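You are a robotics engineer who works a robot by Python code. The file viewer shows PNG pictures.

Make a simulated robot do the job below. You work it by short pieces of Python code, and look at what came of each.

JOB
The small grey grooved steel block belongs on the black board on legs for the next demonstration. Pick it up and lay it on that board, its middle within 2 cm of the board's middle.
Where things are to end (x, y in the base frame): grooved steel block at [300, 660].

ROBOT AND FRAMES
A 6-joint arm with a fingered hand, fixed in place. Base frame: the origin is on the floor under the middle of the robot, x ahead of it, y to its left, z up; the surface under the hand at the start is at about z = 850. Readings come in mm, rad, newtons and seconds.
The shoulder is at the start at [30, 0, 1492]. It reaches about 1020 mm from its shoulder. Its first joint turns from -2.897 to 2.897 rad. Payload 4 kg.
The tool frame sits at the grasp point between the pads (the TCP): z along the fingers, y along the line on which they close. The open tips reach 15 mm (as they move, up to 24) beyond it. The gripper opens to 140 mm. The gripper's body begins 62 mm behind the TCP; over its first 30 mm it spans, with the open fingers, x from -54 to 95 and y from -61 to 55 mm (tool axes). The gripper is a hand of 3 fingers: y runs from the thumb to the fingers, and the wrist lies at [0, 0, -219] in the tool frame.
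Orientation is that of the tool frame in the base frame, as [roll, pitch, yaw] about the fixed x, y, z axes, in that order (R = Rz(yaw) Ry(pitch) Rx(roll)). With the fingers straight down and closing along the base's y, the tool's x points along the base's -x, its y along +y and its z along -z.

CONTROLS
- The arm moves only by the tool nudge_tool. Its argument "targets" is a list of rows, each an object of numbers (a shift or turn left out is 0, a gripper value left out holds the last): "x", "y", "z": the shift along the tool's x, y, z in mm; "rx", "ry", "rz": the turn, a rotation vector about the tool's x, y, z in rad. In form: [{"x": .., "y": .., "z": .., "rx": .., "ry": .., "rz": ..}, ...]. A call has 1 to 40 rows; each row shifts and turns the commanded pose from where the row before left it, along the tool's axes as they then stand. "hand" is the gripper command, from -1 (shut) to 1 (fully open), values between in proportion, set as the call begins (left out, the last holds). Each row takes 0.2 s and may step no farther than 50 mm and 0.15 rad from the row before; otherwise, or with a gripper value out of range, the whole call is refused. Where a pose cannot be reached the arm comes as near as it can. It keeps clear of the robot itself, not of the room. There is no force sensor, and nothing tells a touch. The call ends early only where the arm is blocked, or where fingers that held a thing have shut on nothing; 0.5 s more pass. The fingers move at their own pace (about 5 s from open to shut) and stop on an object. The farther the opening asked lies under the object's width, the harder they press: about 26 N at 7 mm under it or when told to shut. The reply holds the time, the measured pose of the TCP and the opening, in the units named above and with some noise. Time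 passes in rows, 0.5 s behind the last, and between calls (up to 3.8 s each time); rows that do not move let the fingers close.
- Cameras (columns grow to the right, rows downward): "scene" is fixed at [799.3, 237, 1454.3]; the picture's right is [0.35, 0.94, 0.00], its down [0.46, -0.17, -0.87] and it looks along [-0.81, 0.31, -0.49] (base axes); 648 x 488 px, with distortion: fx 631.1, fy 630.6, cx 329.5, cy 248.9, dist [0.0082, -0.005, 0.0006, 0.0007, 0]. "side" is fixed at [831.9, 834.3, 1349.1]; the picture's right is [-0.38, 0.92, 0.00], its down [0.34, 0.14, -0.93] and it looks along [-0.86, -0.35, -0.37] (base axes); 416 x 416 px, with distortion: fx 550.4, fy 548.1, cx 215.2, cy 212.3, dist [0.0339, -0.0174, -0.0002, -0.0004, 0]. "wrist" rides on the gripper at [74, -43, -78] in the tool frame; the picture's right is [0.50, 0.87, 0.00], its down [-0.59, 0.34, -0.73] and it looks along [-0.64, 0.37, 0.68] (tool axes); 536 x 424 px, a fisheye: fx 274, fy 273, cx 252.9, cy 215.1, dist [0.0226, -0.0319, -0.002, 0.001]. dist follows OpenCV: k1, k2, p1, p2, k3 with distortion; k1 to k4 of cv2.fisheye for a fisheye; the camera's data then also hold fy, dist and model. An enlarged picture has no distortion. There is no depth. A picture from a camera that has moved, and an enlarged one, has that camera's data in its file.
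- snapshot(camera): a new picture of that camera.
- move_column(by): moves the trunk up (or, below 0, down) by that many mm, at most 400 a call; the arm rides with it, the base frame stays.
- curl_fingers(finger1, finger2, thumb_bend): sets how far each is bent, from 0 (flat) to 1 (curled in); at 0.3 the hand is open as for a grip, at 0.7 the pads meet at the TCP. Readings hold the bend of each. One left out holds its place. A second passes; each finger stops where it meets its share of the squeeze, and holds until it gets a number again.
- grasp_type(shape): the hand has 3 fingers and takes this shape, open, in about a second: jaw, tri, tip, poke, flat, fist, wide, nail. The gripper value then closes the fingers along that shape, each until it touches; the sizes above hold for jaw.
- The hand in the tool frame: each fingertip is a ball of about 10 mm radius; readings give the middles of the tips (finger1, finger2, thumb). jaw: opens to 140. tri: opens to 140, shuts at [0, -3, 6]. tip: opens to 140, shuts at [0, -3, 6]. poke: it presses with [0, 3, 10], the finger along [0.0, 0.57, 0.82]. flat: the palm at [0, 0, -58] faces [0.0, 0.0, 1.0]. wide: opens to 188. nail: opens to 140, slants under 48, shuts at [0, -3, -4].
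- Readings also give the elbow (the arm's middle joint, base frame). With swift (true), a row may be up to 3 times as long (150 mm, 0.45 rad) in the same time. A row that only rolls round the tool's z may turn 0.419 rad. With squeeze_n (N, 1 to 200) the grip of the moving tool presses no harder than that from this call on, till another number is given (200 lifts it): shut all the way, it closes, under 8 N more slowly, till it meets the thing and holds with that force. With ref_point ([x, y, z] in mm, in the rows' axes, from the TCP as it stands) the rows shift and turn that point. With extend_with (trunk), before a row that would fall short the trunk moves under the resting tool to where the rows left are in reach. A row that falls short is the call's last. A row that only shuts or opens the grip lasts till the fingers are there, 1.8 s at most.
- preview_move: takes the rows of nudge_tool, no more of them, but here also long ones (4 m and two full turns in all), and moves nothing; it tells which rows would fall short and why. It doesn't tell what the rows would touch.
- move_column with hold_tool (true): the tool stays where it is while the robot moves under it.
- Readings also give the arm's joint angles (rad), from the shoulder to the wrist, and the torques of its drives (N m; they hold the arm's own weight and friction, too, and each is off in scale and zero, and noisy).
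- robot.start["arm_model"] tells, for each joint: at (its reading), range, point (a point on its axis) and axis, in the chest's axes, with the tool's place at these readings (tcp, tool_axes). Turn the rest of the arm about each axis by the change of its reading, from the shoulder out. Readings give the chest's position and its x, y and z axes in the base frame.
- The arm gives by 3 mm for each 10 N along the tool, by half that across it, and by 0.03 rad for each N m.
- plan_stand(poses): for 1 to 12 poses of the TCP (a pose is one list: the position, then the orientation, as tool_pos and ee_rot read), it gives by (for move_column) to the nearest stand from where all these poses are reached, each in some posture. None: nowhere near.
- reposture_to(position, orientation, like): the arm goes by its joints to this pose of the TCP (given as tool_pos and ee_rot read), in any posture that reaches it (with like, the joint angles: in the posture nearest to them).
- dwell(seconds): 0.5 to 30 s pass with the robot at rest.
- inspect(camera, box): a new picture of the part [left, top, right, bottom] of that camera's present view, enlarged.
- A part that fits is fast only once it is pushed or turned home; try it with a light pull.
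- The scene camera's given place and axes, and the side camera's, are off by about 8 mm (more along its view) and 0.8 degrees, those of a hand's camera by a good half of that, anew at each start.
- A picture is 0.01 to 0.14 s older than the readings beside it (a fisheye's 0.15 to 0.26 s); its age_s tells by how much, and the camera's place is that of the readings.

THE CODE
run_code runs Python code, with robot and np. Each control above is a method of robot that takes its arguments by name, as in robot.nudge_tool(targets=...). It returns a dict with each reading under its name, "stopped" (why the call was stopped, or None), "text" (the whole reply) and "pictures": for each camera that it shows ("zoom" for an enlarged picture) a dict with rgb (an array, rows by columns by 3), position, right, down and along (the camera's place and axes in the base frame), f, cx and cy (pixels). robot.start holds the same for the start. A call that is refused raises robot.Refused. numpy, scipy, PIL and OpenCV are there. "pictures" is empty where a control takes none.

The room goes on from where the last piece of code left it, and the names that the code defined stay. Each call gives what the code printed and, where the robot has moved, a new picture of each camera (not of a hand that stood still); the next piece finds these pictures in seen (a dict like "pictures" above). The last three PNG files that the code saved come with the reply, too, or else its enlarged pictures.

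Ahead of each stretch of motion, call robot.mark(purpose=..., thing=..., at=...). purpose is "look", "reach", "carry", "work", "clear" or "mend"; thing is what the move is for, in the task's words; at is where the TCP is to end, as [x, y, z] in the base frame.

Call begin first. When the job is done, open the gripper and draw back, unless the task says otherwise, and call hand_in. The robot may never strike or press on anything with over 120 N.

Request:
begin()

```text
The code runs in /workdir/runs/start0.
clock: 0.0
tool_pos: [-64.0, 581.9, 1244.2]
ee_rot: [3.14, 0.001, -3.14]
grip_width: 140.1
shape: jaw
bend: [0.3, 0.3, 0.3]
fingertips: [[69.5, 39.4, 5.7], [-69.6, 39.7, 6.4], [-0.5, -80.2, 6.1]]
joint angles: [-1.731, 0.874, 0.0, 2.47, 0.0, 1.571, 0.161]
joint torques: [-0.64, -19.81, -0.73, -7.74, -0.22, 0.04, 0.17]
elbow: [-17.4, 277.6, 1724.0]
trunk travel left (down, up): [-491.0, 99.0]
chest position: [0.4, 0.2, 1492.4]
chest axes: [[1.0, -0.0002, 0.0], [0.0002, 1.0, -0.0003], [0.0, 0.0003, 1.0]]
at 0 s; pictures: scene, wrist, side
```

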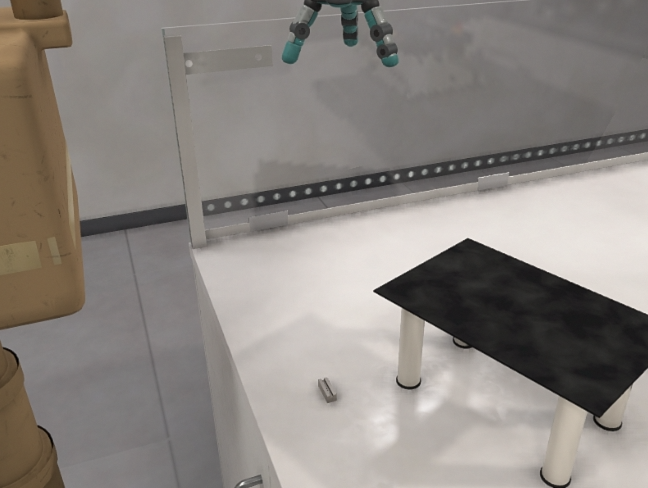

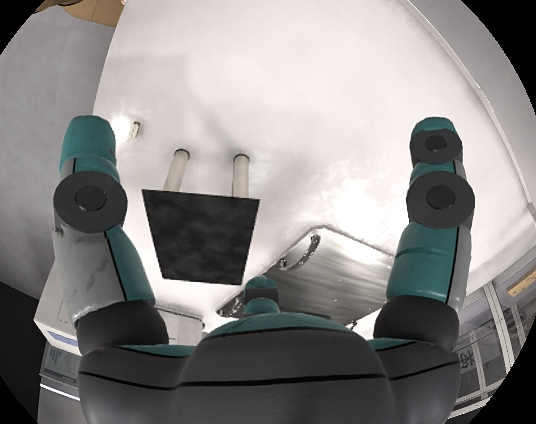

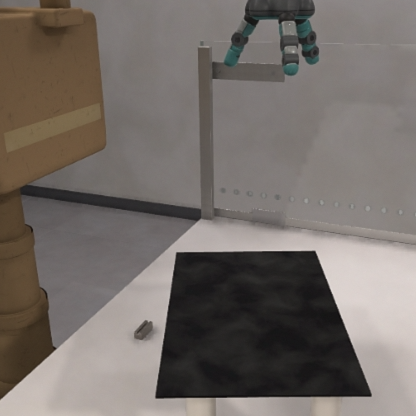

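```python
import numpy as np, cv2
from PIL import Image
S=robot.start
print(S.keys())
for k,v in S['pictures'].items():
    print(k,{a:(b if a!='rgb' else b.shape) for a,b in v.items()})
print(S['arm_model'])
z1=robot.inspect(camera='scene',box=[298,360,358,420])
z2=robot.inspect(camera='side',box=[118,304,168,354])
z3=robot.inspect(camera='wrist',box=[110,105,160,155])
for z in (z1,z2,z3):
    for k,v in z['pictures'].items():
        print(k,{a:(b if a!='rgb' else b.shape) for a,b in v.items()})
```

```text
dict_keys(['stopped', 'text', 'clock', 'tool_pos', 'ee_rot', 'grip_width', 'shape', 'bend', 'fingertips', 'joint angles', 'joint torques', 'elbow', 'trunk travel left (down, up)', 'chest position', 'chest axes', 'pictures', 'arm_model'])
scene {'position': array([ 799.3,  237. , 1454.3]), 'right': array([0.3541, 0.9352, 0.    ]), 'down': array([ 0.462 , -0.1749, -0.8695]), 'along': array([-0.8131,  0.3078, -0.494 ]), 'f': 631.1, 'cx': 329.5, 'cy': 248.9, 'fy': 630.6, 'dist': array([ 0.0082, -0.005 ,  0.0006,  0.0007,  0.    ]), 'model': 'radial', 'age_s': 0.128, 'rgb': (488, 648, 3)}
wrist {'position': array([-138.8,  539.5, 1320.7]), 'right': array([-0.4991,  0.8665, -0.0019]), 'down': array([0.5883, 0.3403, 0.7336]), 'along': array([ 0.6363,  0.365 , -0.6796]), 'f': 274.0, 'cx': 252.9, 'cy': 215.1, 'fy': 273.0, 'dist': array([ 0.0226, -0.0319, -0.002 ,  0.001 ]), 'model': 'fisheye', 'age_s': 0.179, 'rgb': (424, 536, 3)}
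side {'position': array([ 831.9,  834.3, 1349.1]), 'right': array([-0.3804,  0.9248,  0.    ]), 'down': array([ 0.3403,  0.14  , -0.9298]), 'along': array([-0.8599, -0.3537, -0.368 ]), 'f': 550.4, 'cx': 215.2, 'cy': 212.3, 'fy': 548.1, 'dist': array([ 0.0339, -0.0174, -0.0002, -0.0004,  0.    ]), 'model': 'radial', 'age_s': 0.108, 'rgb': (416, 416, 3)}
{'at': [-1.73189, 0.87441, 0.0, 2.46912, 0.0, 1.5708, 0.16144], 'range': [[-2.86234, 2.86234], [-0.90757, 1.46608], [0.0, 0.0], [0.48869, 2.9147], [-2.86234, 2.86234], [-2.00713, 2.00713], [-3.00197, 3.00197]], 'point': [[30.0, -0.4, -165.4], [30.0, -0.5, 0.2], [16.6, 82.2, 70.3], [-14.8, 275.1, 233.8], [-48.4, 481.8, -29.0], [-64.4, 580.5, -28.9], [-64.4, 580.5, -93.9]], 'axis': [[0.0, 0.0003, -1.0], [0.0, 0.0, 0.0], [0.0, 0.0, 0.0], [0.0, 0.0, 0.0], [-0.1605, 0.9871, 0.0003], [-0.987, -0.1605, -0.0001], [0.0001, 0.0003, -1.0]], 'slides': [False, False, False, False, False, False, False], 'tcp': [-64.4, 580.6, -248.0], 'tool_axes': [[-1.0, 0.0002, -0.0001], [0.0002, 1.0, 0.0003], [0.0001, 0.0003, -1.0]]}
zoom {'position': array([ 799.3,  237. , 1454.3]), 'right': array([0.3541, 0.9352, 0.    ]), 'down': array([ 0.462 , -0.1749, -0.8695]), 'along': array([-0.8131,  0.3078, -0.494 ]), 'f': 5130.5, 'cx': 336.6, 'cy': -903.4, 'age_s': 0.128, 'rgb': (488, 648, 3)}
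zoom {'position': array([ 831.9,  834.3, 1349.1]), 'right': array([-0.3804,  0.9248,  0.    ]), 'down': array([ 0.3403,  0.14  , -0.9298]), 'along': array([-0.8599, -0.3537, -0.368 ]), 'f': 4569.8, 'cx': 805.8, 'cy': -762.9, 'age_s': 0.108, 'rgb': (416, 416, 3)}
zoom {'position': array([-138.8,  539.5, 1320.7]), 'right': array([-0.4991,  0.8665, -0.0019]), 'down': array([0.5883, 0.3403, 0.7336]), 'along': array([ 0.6363,  0.365 , -0.6796]), 'f': 1999.5, 'cx': 1235.0, 'cy': 971.3, 'age_s': 0.179, 'rgb': (536, 536, 3)}
at 0 s; pictures: 002_zoom.png, 003_zoom.png, 004_zoom.png
```

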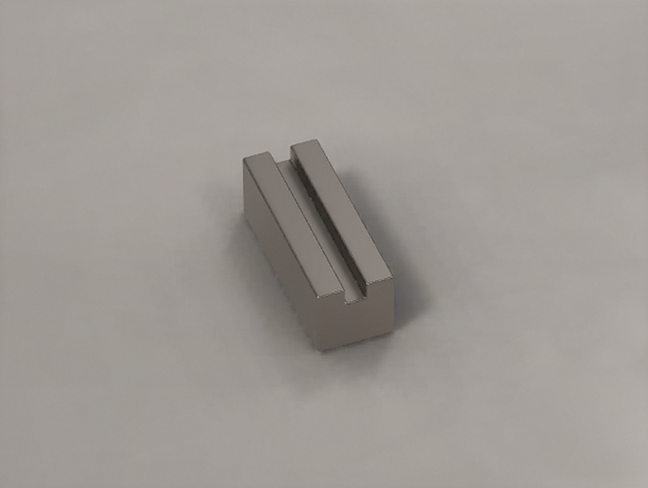

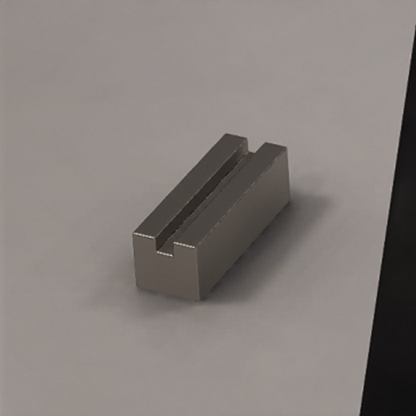

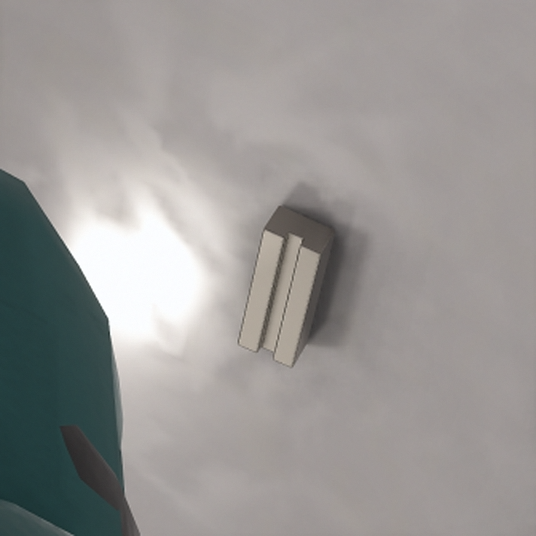

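```python
def ray(c,u,v):
    fy=c.get('fy',c['f'])
    if 'dist' in c:
        K=np.array([[c['f'],0,c['cx']],[0,fy,c['cy']],[0,0,1.]])
        p=np.array([[[u,v]]],float)
        if c['model']=='fisheye': x,y=cv2.fisheye.undistortPoints(p,K,np.array(c['dist'],float))[0,0]
        else: x,y=cv2.undistortPoints(p,K,np.array(c['dist'],float))[0,0]
    else: x,y=(u-c['cx'])/c['f'],(v-c['cy'])/fy
    d=x*c['right']+y*c['down']+c['along']
    return np.array(c['position'],float),d/np.linalg.norm(d)
def tri(rs):
    A=np.zeros((3,3));b=np.zeros(3)
    for o,d in rs:
        M=np.eye(3)-np.outer(d,d);A+=M;b+=M@o
    p=np.linalg.solve(A,b)
    return p,[round(float(np.linalg.norm(np.cross(p-o,d))),1) for o,d in rs]
def onz(r,z):
    o,d=r;return o+d*(z-o[2])/d[2]
np.set_printoptions(precision=1,suppress=True)
a,b,c=[z['pictures']['zoom'] for z in (z1,z2,z3)]
pts={'--':[(243,157),(226,133),(265,230)],'-+':[(317,139),(287,147),(321,252)],'++':[(393,278),(198,246),(292,367)],'+-':[(317,296),(133,234),(238,344)]}
for k,v in pts.items():
    rs=[ray(cc,*p) for cc,p in zip((a,b,c),v)]
    print(k,tri(rs),[onz(r,864) for r in rs])
print(tri([ray(a,320,351),ray(b,136,288)]),tri([ray(a,393,332),ray(b,200,301)]))
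P=S['pictures']
bp={'--':[(374,291),(176,252),(141,189)],'-+':[(468,238),(315,251),(260,199)],'+-':[(600,416),(156,397),(162,277)],'++':[None,(372,395),(242,285)]}
for k,v in bp.items():
    rs=[ray(P[cc],*p) for cc,p in zip(('scene','side','wrist'),v) if p]
    print(k,tri(rs))
for k in P: Image.fromarray(P[k]['rgb']).resize((P[k]['rgb'].shape[1]*2,P[k]['rgb'].shape[0]*2),Image.LANCZOS).save(k+'.png')
```

```text
-- (array([177.5, 452.2, 870.5]), [5.7, 6.8, 3.2]) [array([164.9, 460.1, 864. ]), array([175.2, 443.3, 864. ]), array([178.4, 452.3, 864. ])]
-+ (array([177.1, 465.2, 870.2]), [5.9, 6.8, 3.2]) [array([165.1, 473.5, 864. ]), array([175.1, 456.5, 864. ]), array([177.5, 465.1, 864. ])]
++ (array([212.5, 465.3, 869.9]), [5.6, 6.3, 3.1]) [array([201.7, 473.2, 864. ]), array([210.6, 457.1, 864. ]), array([213.1, 465.2, 864. ])]
+- (array([212.7, 452.2, 869.8]), [5.9, 6.8, 3.2]) [array([201.2, 459.9, 864. ]), array([211.8, 444. , 864. ]), array([213.3, 452.2, 864. ])]
(array([222.2, 453.1, 866.3]), [4.7, 4.7]) (array([221.6, 465.9, 866.1]), [4.3, 4.3])
-- (array([ 195.6,  520.2, 1009.4]), [7.2, 7.4, 4.7])
-+ (array([ 119.5,  700.9, 1011. ]), [9.4, 5.9, 5.3])
+- (array([ 470.9,  633.3, 1005.6]), [10.1, 6.1, 7.1])
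++ (array([ 391.6,  812.2, 1001.4]), [1.3, 1.3])
at 0 s; pictures: scene.png, wrist.png, side.png
```

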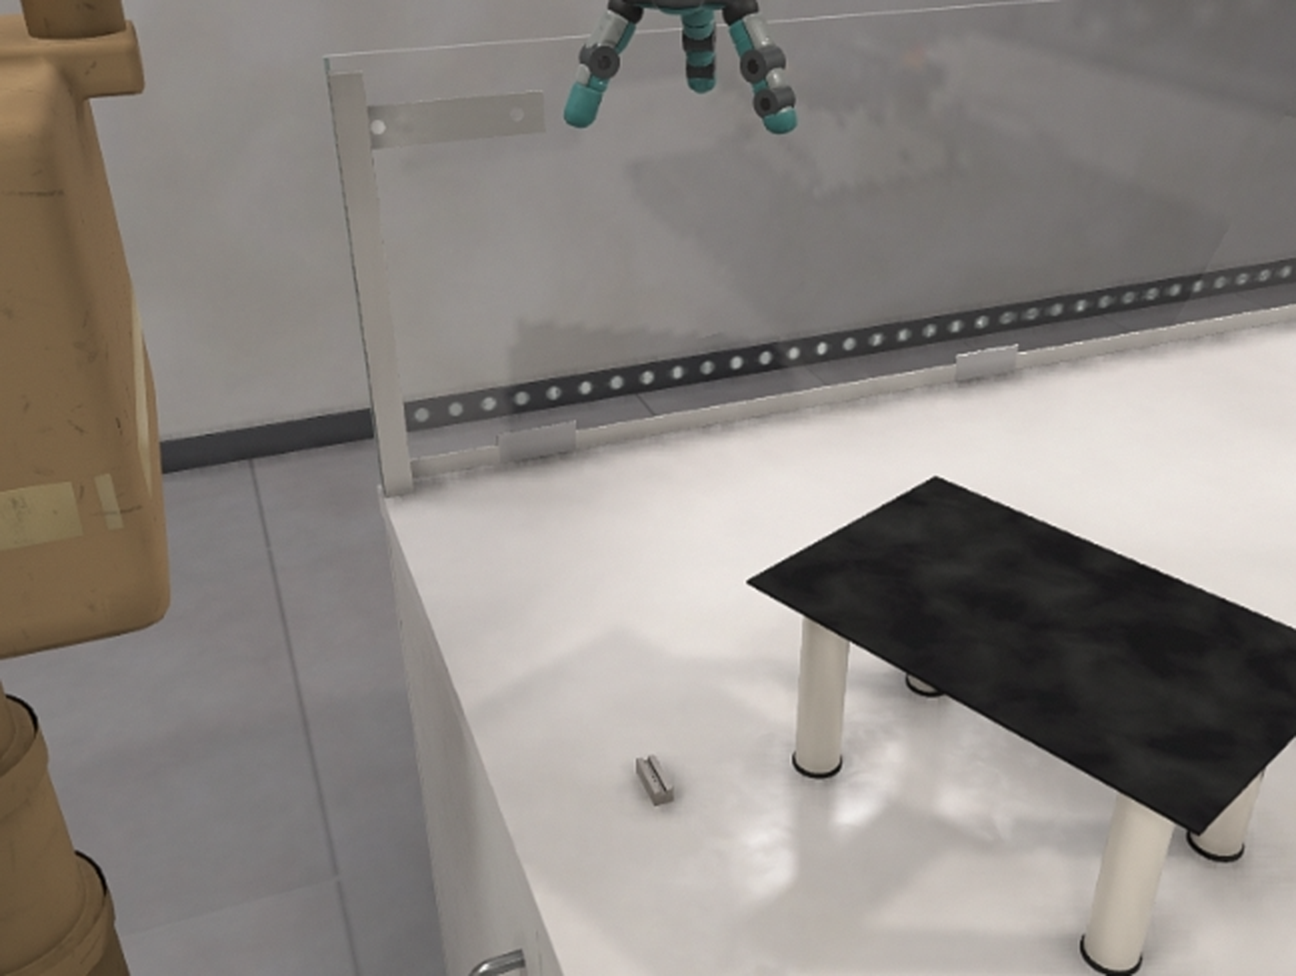

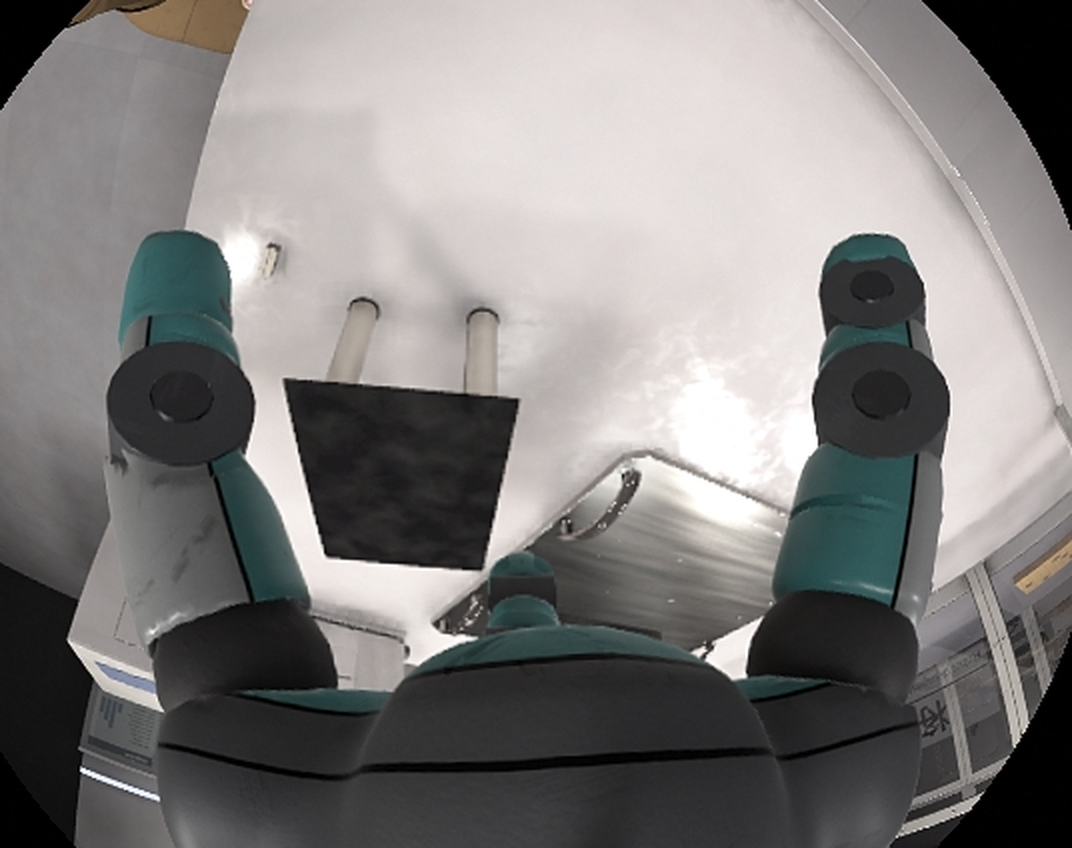

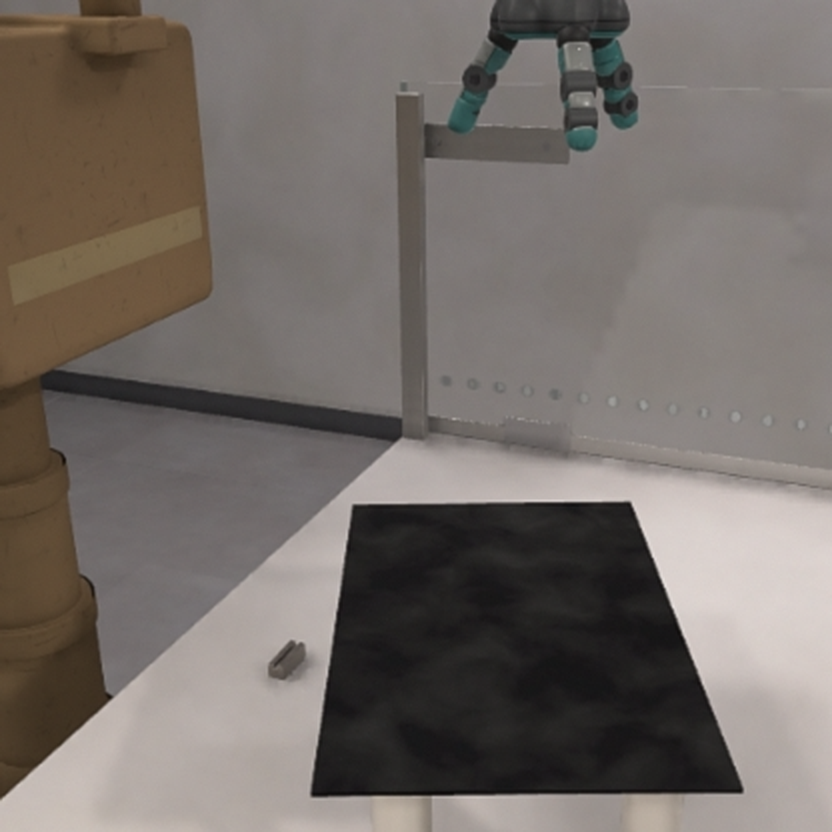

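```python
f1=robot.inspect(camera='scene',box=[270,0,410,105])['pictures']['zoom']
f2=robot.inspect(camera='side',box=[215,0,330,115])['pictures']['zoom']
f3=robot.inspect(camera='wrist',box=[125,140,280,295])['pictures']['zoom']
from scipy.spatial.transform import Rotation as Rot
def proj(c,p):
    q=np.array(p,float)-c['position'];x,y,z=q@c['right'],q@c['down'],q@c['along']
    fy=c.get('fy',c['f'])
    if 'dist' in c:
        K=np.array([[c['f'],0,c['cx']],[0,fy,c['cy']],[0,0,1.]])
        if c['model']=='fisheye': return cv2.fisheye.projectPoints(np.array([[[x,y,z]]]),np.zeros(3),np.zeros(3),K,np.array(c['dist'],float))[0][0,0]
        return cv2.projectPoints(np.array([[[x,y,z]]]),np.zeros(3),np.zeros(3),K,np.array(c['dist'],float))[0][0,0]
    return np.array([c['cx']+c['f']*x/z,c['cy']+fy*y/z])
def RR(s): return Rot.from_euler('xyz',s['ee_rot']).as_matrix()
def tips(s): return np.array(s['tool_pos'])+np.array(s['fingertips'])@RR(s).T
for t in tips(S): print(t,proj(f1,t),proj(f2,t),proj(P['wrist'],t))
```

```text
[-133.6  621.2 1238.5] [361.6 230.4] [359.4 230.3] [428.7 139.7]
[   5.5  621.7 1237.9] [539.5 328. ] [284.8 268. ] [251.9 293. ]
[ -63.4  501.7 1238. ] [ 85.4 309.9] [ 71.4 236.3] [ 75.4 141.6]
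at 0 s; pictures: 005_zoom.png, 006_zoom.png, 007_zoom.png
```

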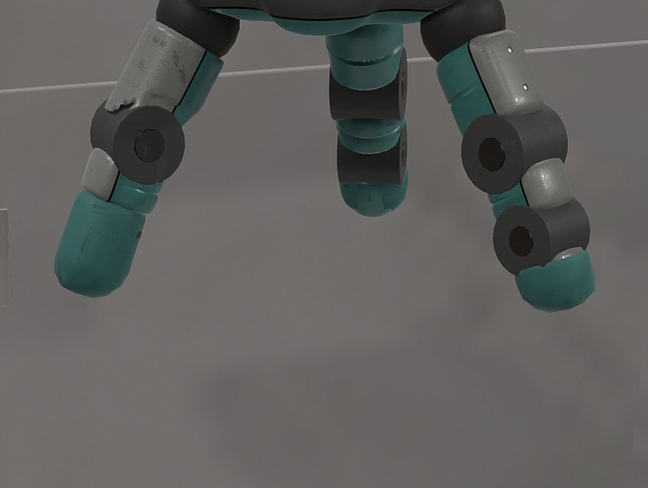

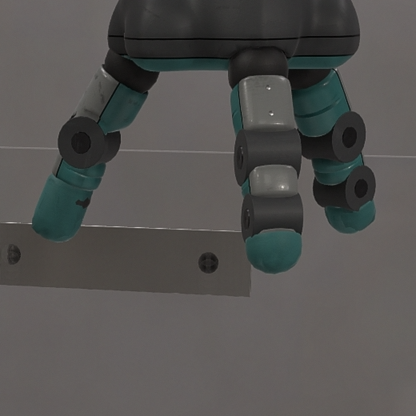

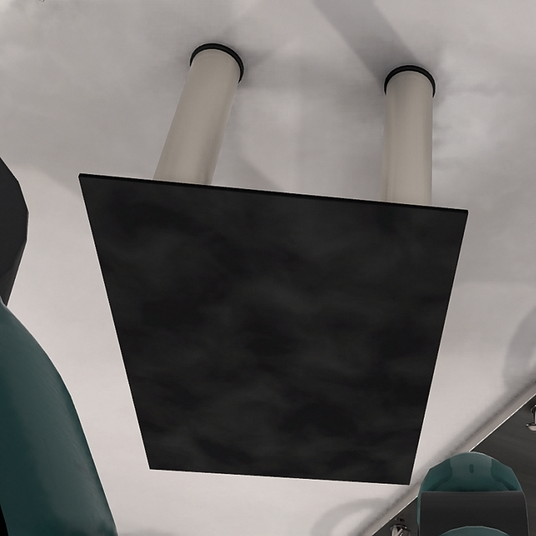

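```python
g1=robot.inspect(camera='scene',box=[360,225,648,441])['pictures']['zoom']
g2=robot.inspect(camera='side',box=[145,186,375,416])['pictures']['zoom']
g3=robot.inspect(camera='scene',box=[380,308,620,488])['pictures']['zoom']
```

```text
at 0 s; pictures: 008_zoom.png, 009_zoom.png, 010_zoom.png
```

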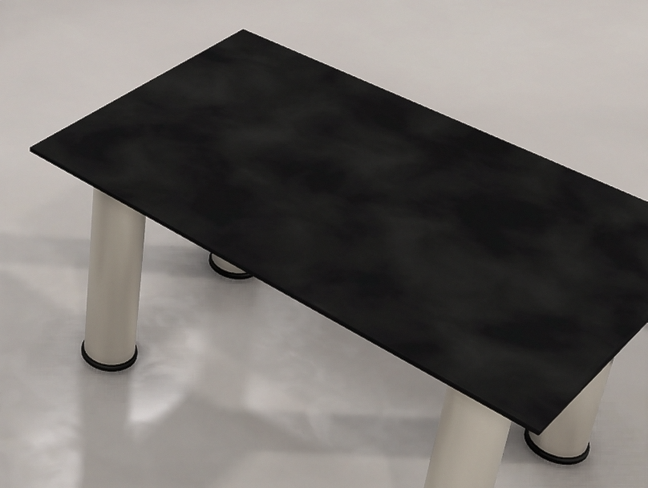

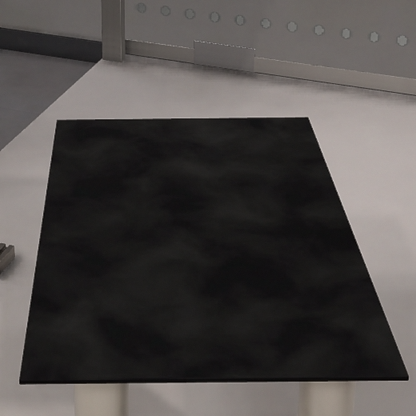

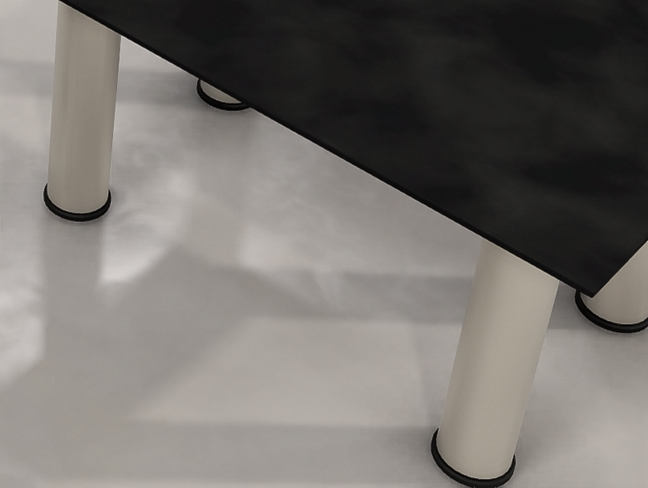

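```python
h1=robot.inspect(camera='wrist',box=[393,100,473,180])['pictures']['zoom']
h2=robot.inspect(camera='wrist',box=[225,260,295,330])['pictures']['zoom']
h3=robot.inspect(camera='wrist',box=[48,100,128,180])['pictures']['zoom']
for t,h in zip(tips(S),(h1,h2,h3)): print(proj(h,t),{a_:b_ for a_,b_ in h.items() if a_!='rgb'})
```

```text
[190.2 304.4] {'position': array([-138.8,  539.5, 1320.7]), 'right': array([-0.5,  0.9, -0. ]), 'down': array([0.6, 0.3, 0.7]), 'along': array([ 0.6,  0.4, -0.7]), 'f': 926.2, 'cx': -520.7, 'cy': 610.5, 'age_s': 0.179}
[208.1 239.4] {'position': array([-138.8,  539.5, 1320.7]), 'right': array([-0.5,  0.9, -0. ]), 'down': array([0.6, 0.3, 0.7]), 'along': array([ 0.6,  0.4, -0.7]), 'f': 1888.3, 'cx': 214.9, 'cy': -313.8, 'age_s': 0.179}
[241.3 300.4] {'position': array([-138.8,  539.5, 1320.7]), 'right': array([-0.5,  0.9, -0. ]), 'down': array([0.6, 0.3, 0.7]), 'along': array([ 0.6,  0.4, -0.7]), 'f': 1031.1, 'cx': 1042.2, 'cy': 633.0, 'age_s': 0.179}
at 0 s; pictures: 011_zoom.png, 012_zoom.png, 013_zoom.png
```

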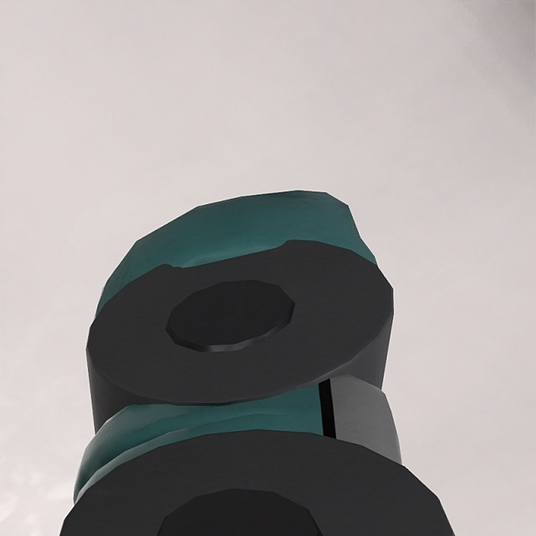

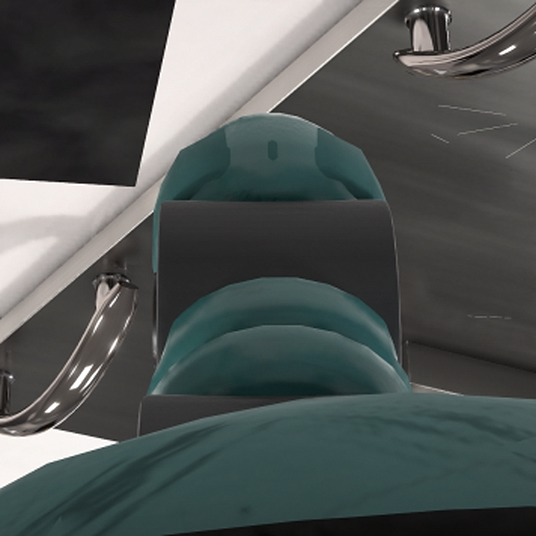

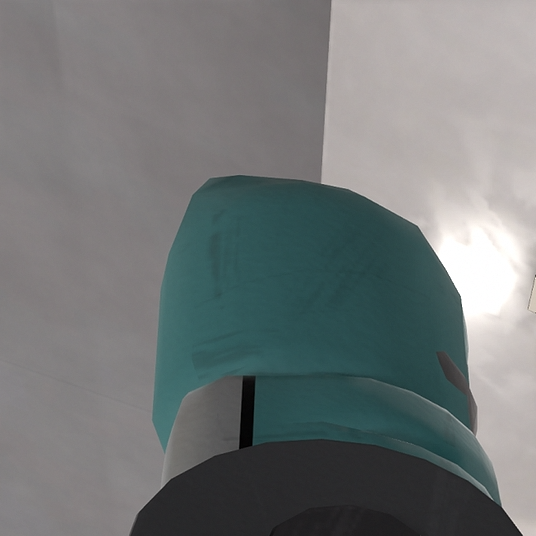

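```python
from scipy.optimize import least_squares
def corr(c,q):
    M=np.stack([c['right'],c['down'],c['along']],1)
    M2=M@Rot.from_rotvec(q[3:6]).as_matrix()
    d=dict(c);d['position']=np.array(c['position'])+M@q[:3];d['right'],d['down'],d['along']=M2.T
    return d
CI={'scene':0,'side':6,'wrist':12}
def boxpt(cx,cy,yaw,L,W,z,k):
    sx=1 if k[0]=='+' else -1; sy=1 if k[1]=='+' else -1
    return np.array([cx+np.cos(yaw)*sx*L/2-np.sin(yaw)*sy*W/2,cy+np.sin(yaw)*sx*L/2+np.cos(yaw)*sy*W/2,z])
def pt(x,name):
    if not isinstance(name,str): return name
    if name[0]=='T': return boxpt(*x[18:23],x[24]+x[23],name[1:])
    if name[0]=='U': return boxpt(*x[18:23],x[24],name[1:])
    if name[0]=='B': return boxpt(*x[25:31],name[1:])
obs=[]
for k,v in pts.items():
    for n,cc,p in zip(('scene','side','wrist'),(a,b,c),v): obs.append((n,cc,'T'+k,p,0.35))
obs+=[('scene',a,'U+-',(320,351),.35),('scene',a,'U++',(393,332),.35),('side',b,'U+-',(136,288),.35),('side',b,'U++',(200,301),.35),('side',b,'U-+',(289,201),.35),('wrist',c,'U--',(281,205),.5),('wrist',c,'U-+',(333,230),.5)]
for k,p in {'--':(30,148.5),'-+':(243,29),'+-':(540,431)}.items(): obs.append(('scene',g1,'B'+k,p,.7))
for k,p in {'--':(56.5,120),'-+':(308,117),'+-':(19.5,380.5),'++':(409,377)}.items(): obs.append(('side',g2,'B'+k,p,.8))
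for k,p in {'--':(78.5,176),'-+':(468,212),'+-':(149.5,468.5),'++':(410,485)}.items(): obs.append(('wrist',f3,'B'+k,p,.8))
for t,p,q in zip(tips(S),[(373,186),(556,277),(92,263)],[(350,213),(273,248),(56,218)]):
    obs+=[('scene',f1,t,p,1.5),('side',f2,t,q,1.5)]
for t,h,p in zip(tips(S),(h1,h2,h3),[(228,292),(272,228),(312,288)]): obs.append(('wrist',h,t,p,1.5))
def res(x):
    r=[]
    for n,cc,name,p,s in obs:
        c2=corr(cc,x[CI[n]:CI[n]+6]);o,d=ray(c2,*p);r+=list(np.cross(pt(x,name)-o,d)/s)
    for n,k in (('scene',1),('side',1),('wrist',.55)):
        r+=list(x[CI[n]:CI[n]+6]/(k*np.array([5,5,8,.009,.009,.009])))
    r.append((x[24]-850)/5)
    return np.array(r)
x0=np.r_[np.zeros(18),195,459,0,35,13,12,850,297,665,.39,300,200,1000]
def fit(x0):
    s=least_squares(res,x0,x_scale='jac');x=s.x;sd=np.sqrt(np.diag(np.linalg.inv(s.jac.T@s.jac)))
    with np.printoptions(precision=3):
        print('cost',s.cost,len(obs));print(x[:18].reshape(3,6));print('block',x[18:25],sd[18:25]);print('board',x[25:31],sd[25:31])
    return x
X=fit(x0)
```

```text
cost 13.90097119496403 39
[[-1.709  6.07   4.959 -0.007 -0.003  0.005]
 [ 3.506 -0.863  5.42  -0.007 -0.     0.011]
 [-4.828  0.837 -1.797 -0.004  0.     0.003]]
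block [198.544 455.276   0.002  35.242  12.991  11.906 853.477] [1.804 1.372 0.006 0.285 0.185 0.255 1.898]
board [ 299.959  664.858    0.389  296.967  196.285 1005.235] [2.    1.364 0.003 1.513 1.04  1.293]
at 0 s; pictures: none, as the robot has not moved
```

```python
R0=np.diag([-1.,1,-1])
cmd_p=np.array(S['tool_pos'],float); cmd_R=RR(S)
def rows_for(ps,Rs=None):
    p,R=cmd_p.copy(),cmd_R.copy();rows=[]
    for i,q in enumerate(ps):
        Rn=R if Rs is None else Rs[i]
        d=R.T@(np.array(q,float)-p);w=Rot.from_matrix(R.T@Rn).as_rotvec()
        rows.append(dict(zip(('x','y','z','rx','ry','rz'),map(float,np.r_[d,w]))));p=np.array(q,float);R=Rn
    return rows,p,R
def go(ps,Rs=None,**kw):
    global cmd_p,cmd_R,last
    rows,p,R=rows_for(ps,Rs)
    last=robot.nudge_tool(targets=rows,**kw);cmd_p,cmd_R=p,R
    print(last['text']);return last
def ease(n): t=np.arange(1,n+1)/n;return (1-np.cos(np.pi*t))/2
def line(q,n): return [cmd_p+(np.array(q,float)-cmd_p)*s for s in ease(n)]
W1=[150,445,985]
print(robot.preview_move(targets=rows_for([W1,[198,460,865],[170,430,1060],[300,668,1060],[300,668,1018]])[0])['text'])
```

```text
would fall short: row 1, 2, 3, 4, 5 (row 1: joint 3 at its end (1 is at the shoulder); short by 160.0 mm and 0.0 rad; the last pose is in reach with the trunk moved by -100.0 mm; with extend_with the robot looks for a place from which the rows are in reach)
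fingertips at the last pose, as now bent (base frame): [[230.0, 706.0, 1011.0], [370.0, 706.0, 1011.0], [299.0, 586.0, 1011.0]]
at 0 s; pictures: scene, wrist, side
```

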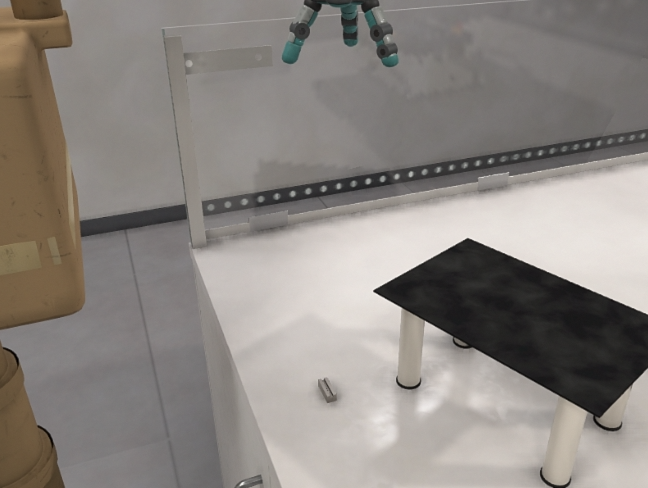

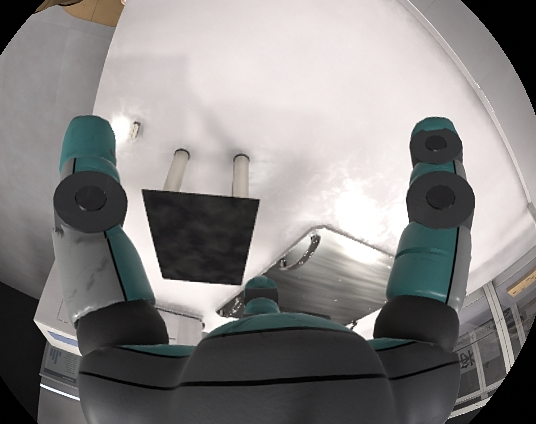

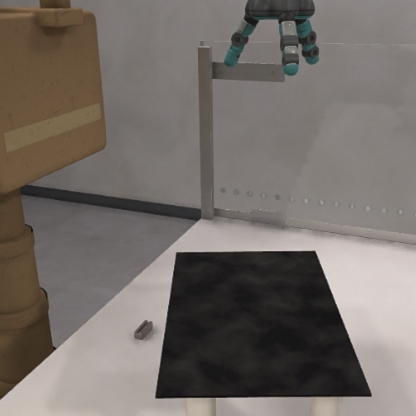

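```python
o=[np.pi,0,np.pi]
for ps in ([W1,[198,460,858],[170,430,1050],[300,668,1050],[300,668,1012]],[[198,460,858]],[[300,668,1012]],[[170,440,1050]],[[300,668,1120]]):
    r=robot.plan_stand(poses=[list(p)+o for p in ps]);print(r['text'])
print(S['arm_model'])
```

```text
by: None
by: -300.0
by: -200.0
by: -200.0
by: -100.0
{'at': [-1.73189, 0.87441, 0.0, 2.46912, 0.0, 1.5708, 0.16144], 'range': [[-2.86234, 2.86234], [-0.90757, 1.46608], [0.0, 0.0], [0.48869, 2.9147], [-2.86234, 2.86234], [-2.00713, 2.00713], [-3.00197, 3.00197]], 'point': [[30.0, -0.4, -165.4], [30.0, -0.5, 0.2], [16.6, 82.2, 70.3], [-14.8, 275.1, 233.8], [-48.4, 481.8, -29.0], [-64.4, 580.5, -28.9], [-64.4, 580.5, -93.9]], 'axis': [[0.0, 0.0003, -1.0], [0.0, 0.0, 0.0], [0.0, 0.0, 0.0], [0.0, 0.0, 0.0], [-0.1605, 0.9871, 0.0003], [-0.987, -0.1605, -0.0001], [0.0001, 0.0003, -1.0]], 'slides': [False, False, False, False, False, False, False], 'tcp': [-64.4, 580.6, -248.0], 'tool_axes': [[-1.0, 0.0002, -0.0001], [0.0002, 1.0, 0.0003], [0.0001, 0.0003, -1.0]]}
at 0 s; pictures: scene, wrist, side
```

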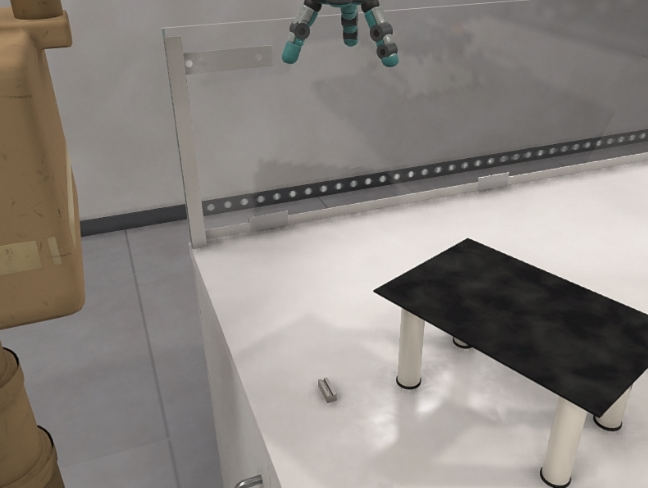

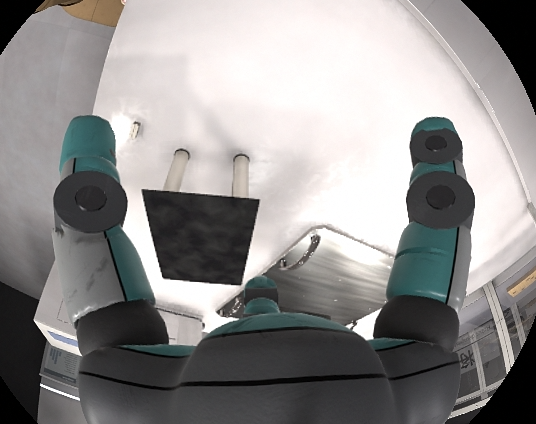

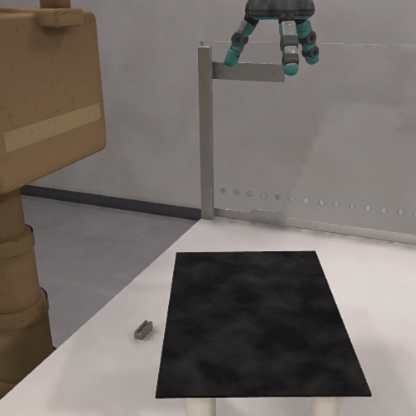

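```python
for dz in (200,240,280,300,330):
    for p in (W1,[198,460,858],[170,440,1050],[300,668,1050],[300,668,1012],[300,668,1100]):
        t=robot.preview_move(targets=rows_for([np.array(p)+[0,0,dz]])[0])['text']
        print(dz,p,t.split('\n')[0][:170])
```

```text
200 [150, 445, 985] would fall short: row 1 (row 1: the arm would meet the robot's body; short by 227.0 mm and 0.0 rad; another posture of the arm reaches the last pose; with extend_with the
200 [198, 460, 858] would fall short: row 1 (row 1: joint 3 at its end (1 is at the shoulder); short by 91.0 mm and 0.0 rad; the last pose is in reach with the trunk moved by -100.0 mm; with
200 [170, 440, 1050] would fall short: row 1 (row 1: the arm would meet the robot's body; short by 259.0 mm and 0.0 rad; another posture of the arm reaches the last pose; with extend_with the
200 [300, 668, 1050] every row is in reach
200 [300, 668, 1012] every row is in reach
200 [300, 668, 1100] every row is in reach
240 [150, 445, 985] would fall short: row 1 (row 1: the arm would meet the robot's body; short by 238.0 mm and 0.0 rad; another posture of the arm reaches the last pose; with extend_with the
240 [198, 460, 858] would fall short: row 1 (row 1: joint 3 at its end (1 is at the shoulder); short by 48.0 mm and 0.0 rad; the last pose is in reach with the trunk moved by -50.0 mm; with 
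240 [170, 440, 1050] would fall short: row 1 (row 1: the arm would meet the robot's body; short by 267.0 mm and 0.0 rad; another posture of the arm reaches the last pose; with extend_with the
240 [300, 668, 1050] every row is in reach
240 [300, 668, 1012] every row is in reach
240 [300, 668, 1100] every row is in reach
280 [150, 445, 985] would fall short: row 1 (row 1: the arm would meet the robot's body; short by 243.0 mm and 0.0 rad; another posture of the arm reaches the last pose; with extend_with the
280 [198, 460, 858] every row is in reach
280 [170, 440, 1050] would fall short: row 1 (row 1: the arm would meet the robot's body; short by 278.0 mm and 0.0 rad; the last pose is in reach with the trunk moved by 50.0 mm; with extend
280 [300, 668, 1050] every row is in reach
280 [300, 668, 1012] every row is in reach
280 [300, 668, 1100] would fall short: row 1 (row 1: the arm would meet the robot's body; short by 362.0 mm and 0.0 rad; another posture of the arm reaches the last pose; with extend_with the
300 [150, 445, 985] would fall short: row 1 (row 1: the arm would meet the robot's body; short by 247.0 mm and 0.0 rad; another posture of the arm reaches the last pose; with extend_with the
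300 [198, 460, 858] every row is in reach
300 [170, 440, 1050] would fall short: row 1 (row 1: the arm would meet the robot's body; short by 286.0 mm and 0.0 rad; the last pose is in reach with the trunk moved by -50.0 mm; with exten
300 [300, 668, 1050] every row is in reach
300 [300, 668, 1012] every row is in reach
300 [300, 668, 1100] would fall short: row 1 (row 1: the arm would meet the robot's body; short by 377.0 mm and 0.0 rad; another posture of the arm reaches the last pose; with extend_with the
330 [150, 445, 985] would fall short: row 1 (row 1: the arm would meet the robot's body; short by 254.0 mm and 0.0 rad; the last pose is in reach with the trunk moved by 50.0 mm; with extend
330 [198, 460, 858] would fall short: row 1 (row 1: the arm would meet the robot's body; short by 242.0 mm and 0.0 rad; another posture of the arm reaches the last pose; with extend_with the
330 [170, 440, 1050] would fall short: row 1 (row 1: the arm would meet the robot's body; short by 298.0 mm and 0.0 rad; the last pose is in reach with the trunk moved by -50.0 mm; with exten
330 [300, 668, 1050] would fall short: row 1 (row 1: the arm would meet the robot's body; short by 362.0 mm and 0.0 rad; another posture of the arm reaches the last pose; with extend_with the
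330 [300, 668, 1012] every row is in reach
330 [300, 668, 1100] would fall short: row 1 (row 1: the arm would meet the robot's body; short by 396.0 mm and 0.0 rad; another posture of the arm reaches the last pose; with extend_with the
at 0 s; pictures: scene, wrist, side
```

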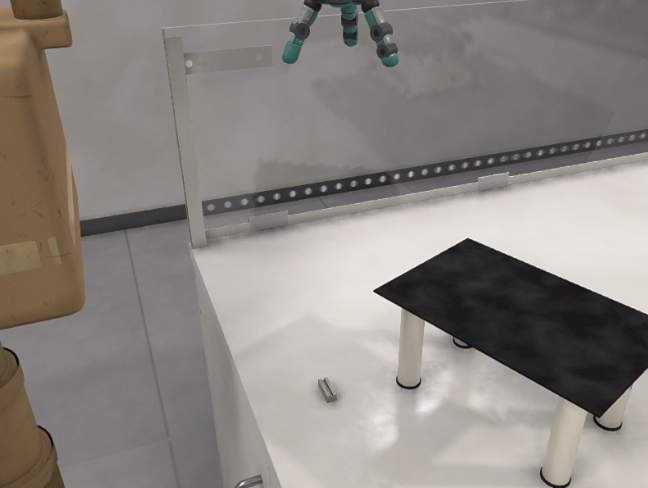

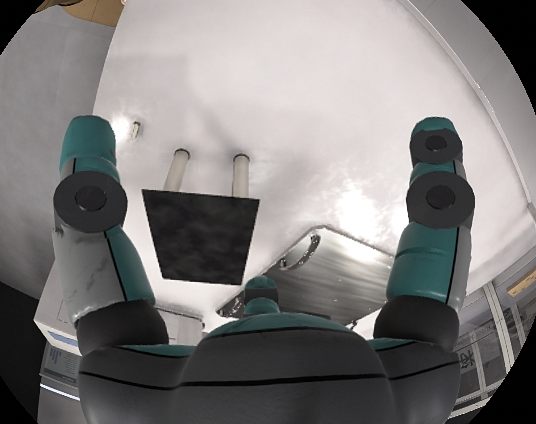

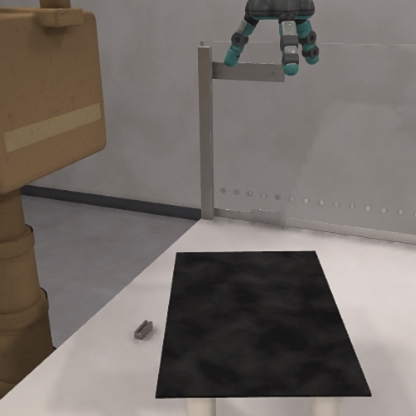

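```python
L1=np.hypot(np.hypot(44.8,275.6),233.6);L2=np.hypot(np.hypot(33.6,206.7),262.8)
def ik(p,chest):
    r=np.hypot(p[0]-30,p[1])-100;z=p[2]+219-chest;d=np.hypot(r,z);th=np.arctan2(r,z)
    return th-np.arccos((L1**2+d*d-L2**2)/(2*L1*d)),th+np.arccos((L2**2+d*d-L1**2)/(2*L2*d))
print(L1,L2,ik(S['tool_pos'],1492.4))
u=np.array([168,460.]);u/=np.linalg.norm(u)
def rz(r,z): return [30+u[0]*r,u[1]*r,z]
import re
for z in (1140,1160,1180,1200,1230,1260,1300,1340):
    rs=list(range(660,410,-10))
    ps=[rz(660,1244)]+[rz(r,z) for r in rs]
    t=robot.preview_move(targets=rows_for(ps)[0])['text'].split('\n')[0]
    m=re.search(r'\(row (\d+): ([^;]*);',t)
    if m:
        i=int(m.group(1))-1;print(z,'first fail r',rs[i-1],np.round(ik(ps[i],1492.4),3).tolist(),m.group(2))
    else: print(z,t)
```

```text
364.0485681883669 336.0322752355791 (np.float64(0.8755127505492019), np.float64(2.466916314081292))
1140 first fail r 480 [1.006, 2.924] joint 3 at its end (1 is at the shoulder)
1160 first fail r 460 [0.936, 2.941] joint 3 at its end (1 is at the shoulder)
1180 first fail r 450 [0.87, 2.926] joint 3 at its end (1 is at the shoulder)
1200 first fail r 430 [0.794, 2.931] joint 3 at its end (1 is at the shoulder)
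1230 every row is in reach
1260 every row is in reach
1300 first fail r 450 [0.517, 2.611] the arm would meet the robot's body
1340 first fail r 500 [0.508, 2.416] the arm would meet the robot's body
at 0 s; pictures: scene, wrist, side
```

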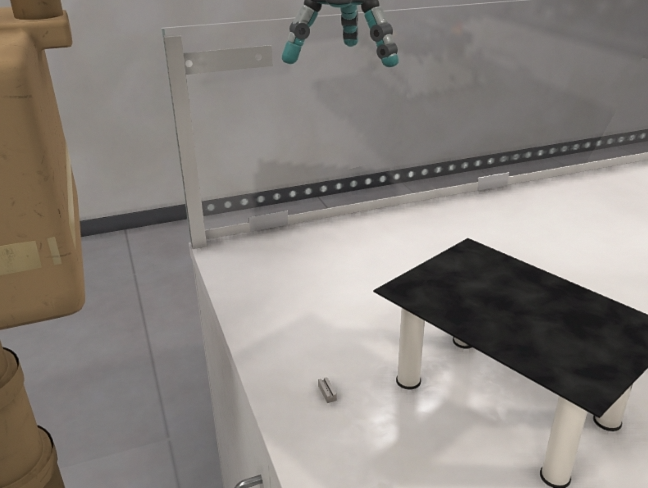

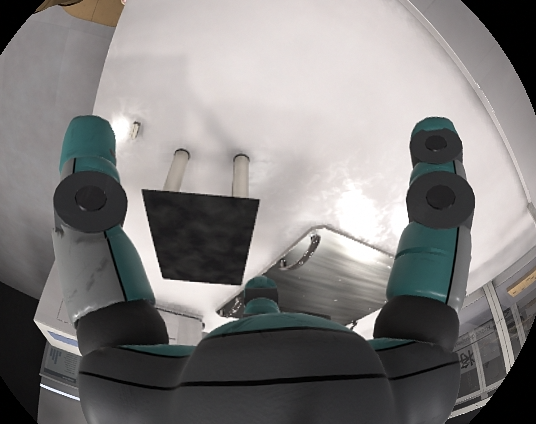

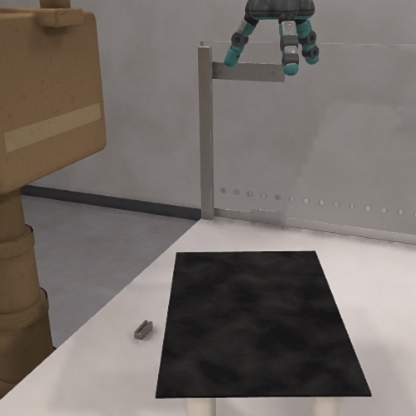

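```python
def pol(az,r,z): return [30+np.cos(np.radians(az))*r,np.sin(np.radians(az))*r,z]
def firstfail(ps,Rs=None):
    t=robot.preview_move(targets=rows_for(ps,Rs)[0])['text'].split('\n')[0]
    m=re.search(r'\(row (\d+): ([^;]*);',t)
    return (int(m.group(1))-1,m.group(2)) if m else (None,t)
for az in (99,95,90,85,80,75,72,68):
    out=[]
    for z in (1180,1244,1330):
        rs=list(range(700,420,-10))
        ps=[pol(99.2,700,1244),pol(az,700,1244)]+[pol(az,r,z) for r in rs]
        i,w=firstfail(ps)
        out.append((z,None) if i is None else (z,i,rs[max(i-2,0)],np.round(ik(ps[i],1492.4),2).tolist(),w[:12]))
    print(az,out)
```

```text
99 [(1180, 27, 450, [0.87, 2.93], 'joint 3 at i'), (1244, 15, 570, [0.84, 2.51], 'the arm woul'), (1330, 7, 650, [0.84, 2.16], 'the arm woul')]
95 [(1180, 27, 450, [0.87, 2.93], 'joint 3 at i'), (1244, 15, 570, [0.84, 2.51], 'the arm woul'), (1330, 7, 650, [0.84, 2.16], 'the arm woul')]
90 [(1180, 27, 450, [0.87, 2.93], 'joint 3 at i'), (1244, 16, 560, [0.83, 2.53], 'the arm woul'), (1330, 8, 640, [0.82, 2.18], 'the arm woul')]
85 [(1180, 27, 450, [0.87, 2.93], 'joint 3 at i'), (1244, 19, 530, [0.78, 2.6], 'the arm woul'), (1330, 9, 630, [0.79, 2.2], 'the arm woul')]
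80 [(1180, 27, 450, [0.87, 2.93], 'joint 3 at i'), (1244, None), (1330, 22, 500, [0.53, 2.44], 'the arm woul')]
75 [(1180, 27, 450, [0.87, 2.93], 'joint 3 at i'), (1244, None), (1330, 22, 500, [0.53, 2.44], 'the arm woul')]
72 [(1180, 27, 450, [0.87, 2.93], 'joint 3 at i'), (1244, None), (1330, 23, 490, [0.51, 2.46], 'the arm woul')]
68 [(1180, 27, 450, [0.87, 2.93], 'joint 3 at i'), (1244, None), (1330, 23, 490, [0.51, 2.46], 'the arm woul')]
at 0 s; pictures: scene, wrist, side
```

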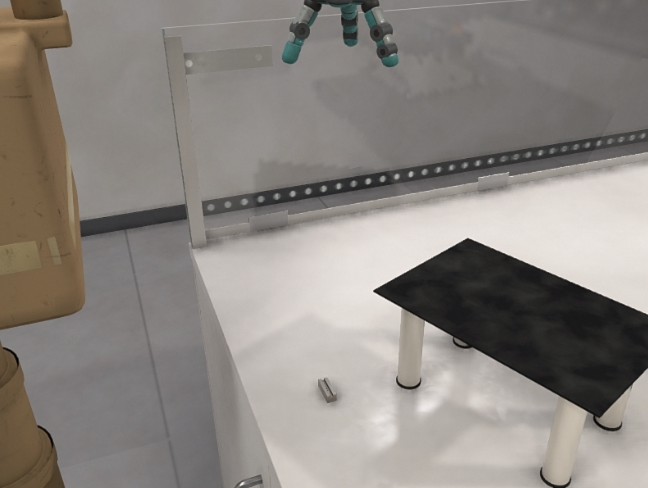

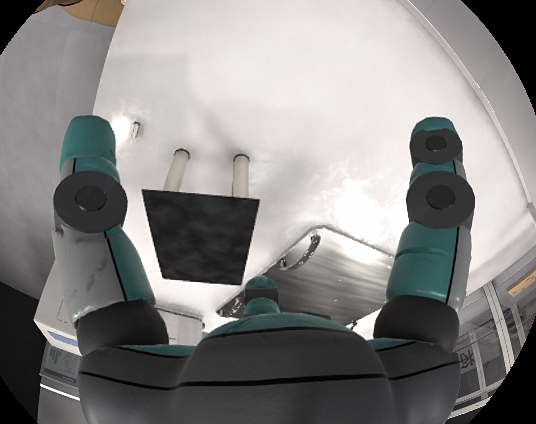

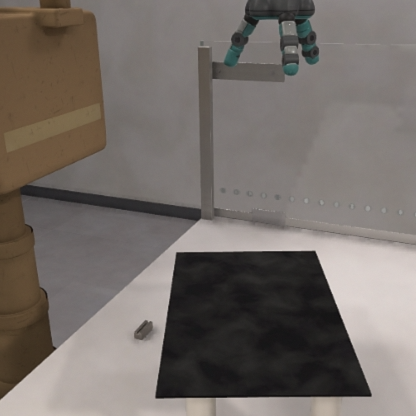

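```python
C={n:corr(P[n],X[CI[n]:CI[n]+6]) for n in P}
print('table edge',[onz(ray(C['scene'],*p),853) for p in [(191,245),(235,365),(279,486)]],[onz(ray(C['side'],*p),853) for p in [(200,219),(0,400)]])
print('chest corner',tri([ray(C['scene'],84,308),ray(C['side'],105,148)]))
print('glass foot',[onz(ray(C['scene'],*p),853) for p in [(206,245),(500,189)]])
dz=np.array([0,0,290])
path=[[40,520,910],[150,452,895],[198,458,890],[198,460,860],[205,455,885],[260,445,960],[275,455,1035],[285,520,1060],[300,668,1055],[300,668,1012],[300,668,1100]]
print(firstfail([np.array(p)+dz for p in path]))
for p in path: print(p,np.round(ik(p,1202.4),2).tolist())
```

```text
table edge [array([-274.2,  355.3,  853. ]), array([ 96.5, 353. , 853. ]), array([319.6, 351.2, 853. ])] [array([-257.2,  351.3,  853. ]), array([397.7, 353.5, 853. ])]
chest corner (array([ -30. ,  200.9, 1002. ]), [78.5, 78.5])
glass foot [array([-263.8,  382. ,  853. ]), array([-276.4, 1046.2,  853. ])]
(None, 'every row is in reach')
[40, 520, 910] [0.88, 2.71]
[150, 452, 895] [0.87, 2.87]
[198, 458, 890] [0.9, 2.83]
[198, 460, 860] [0.98, 2.88]
[205, 455, 885] [0.91, 2.84]
[260, 445, 960] [0.73, 2.65]
[275, 455, 1035] [0.57, 2.43]
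[285, 520, 1060] [0.65, 2.26]
[300, 668, 1055] [1.01, 1.95]
[300, 668, 1012] [1.07, 2.03]
[300, 668, 1100] [0.96, 1.85]
at 0 s; pictures: scene, wrist, side
```

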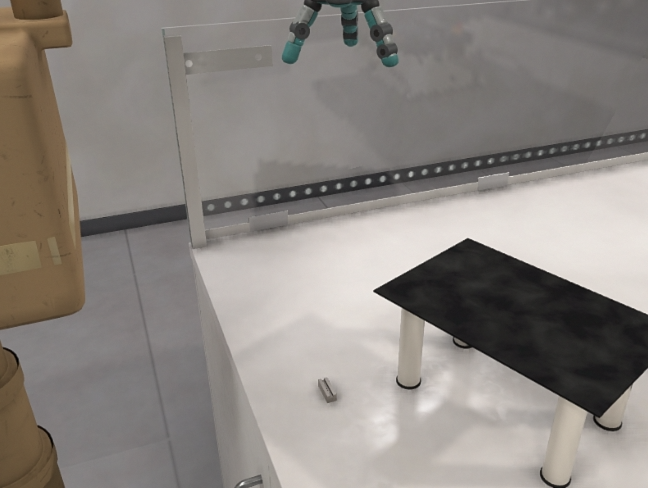

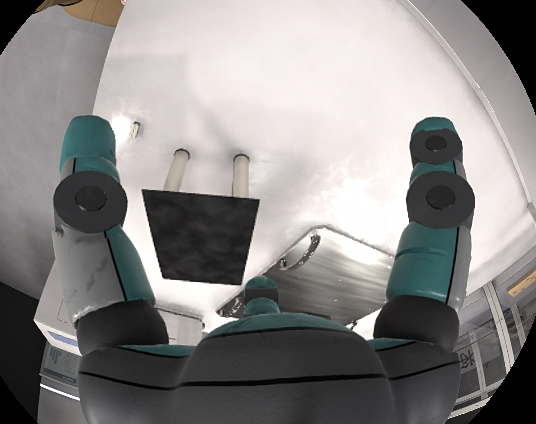

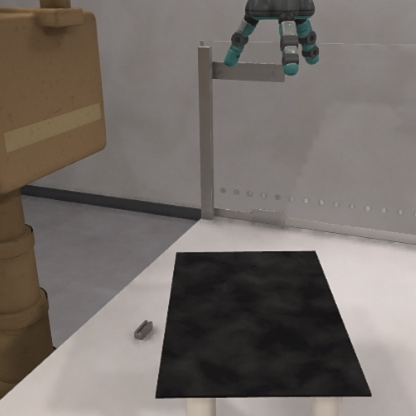

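```python
robot.mark(purpose='reach',thing='grooved steel block',at=[-64,582,954])
last=robot.move_column(by=-290);print(last['text']);S1=last
```

```text
clock: 4.3
tool_pos: [-64.4, 581.8, 954.8]
ee_rot: [3.14, 0.001, -3.14]
grip_width: 140.1
shape: jaw
bend: [0.3, 0.3, 0.3]
fingertips: [[69.5, 39.4, 5.7], [-69.6, 39.7, 6.4], [-0.5, -80.2, 6.1]]
joint angles: [-1.731, 0.874, 0.0, 2.466, 0.0, 1.571, 0.162]
joint torques: [-0.63, -19.52, -1.57, -6.12, -0.37, 0.13, 0.28]
elbow: [-13.7, 275.4, 1437.6]
trunk travel left (down, up): [-201.0, 389.0]
chest position: [0.4, 0.8, 1202.0]
chest axes: [[1.0, 0.0, 0.0], [0.0, 1.0, -0.0004], [0.0, 0.0004, 1.0]]
at 4 s; pictures: scene, wrist, side
```

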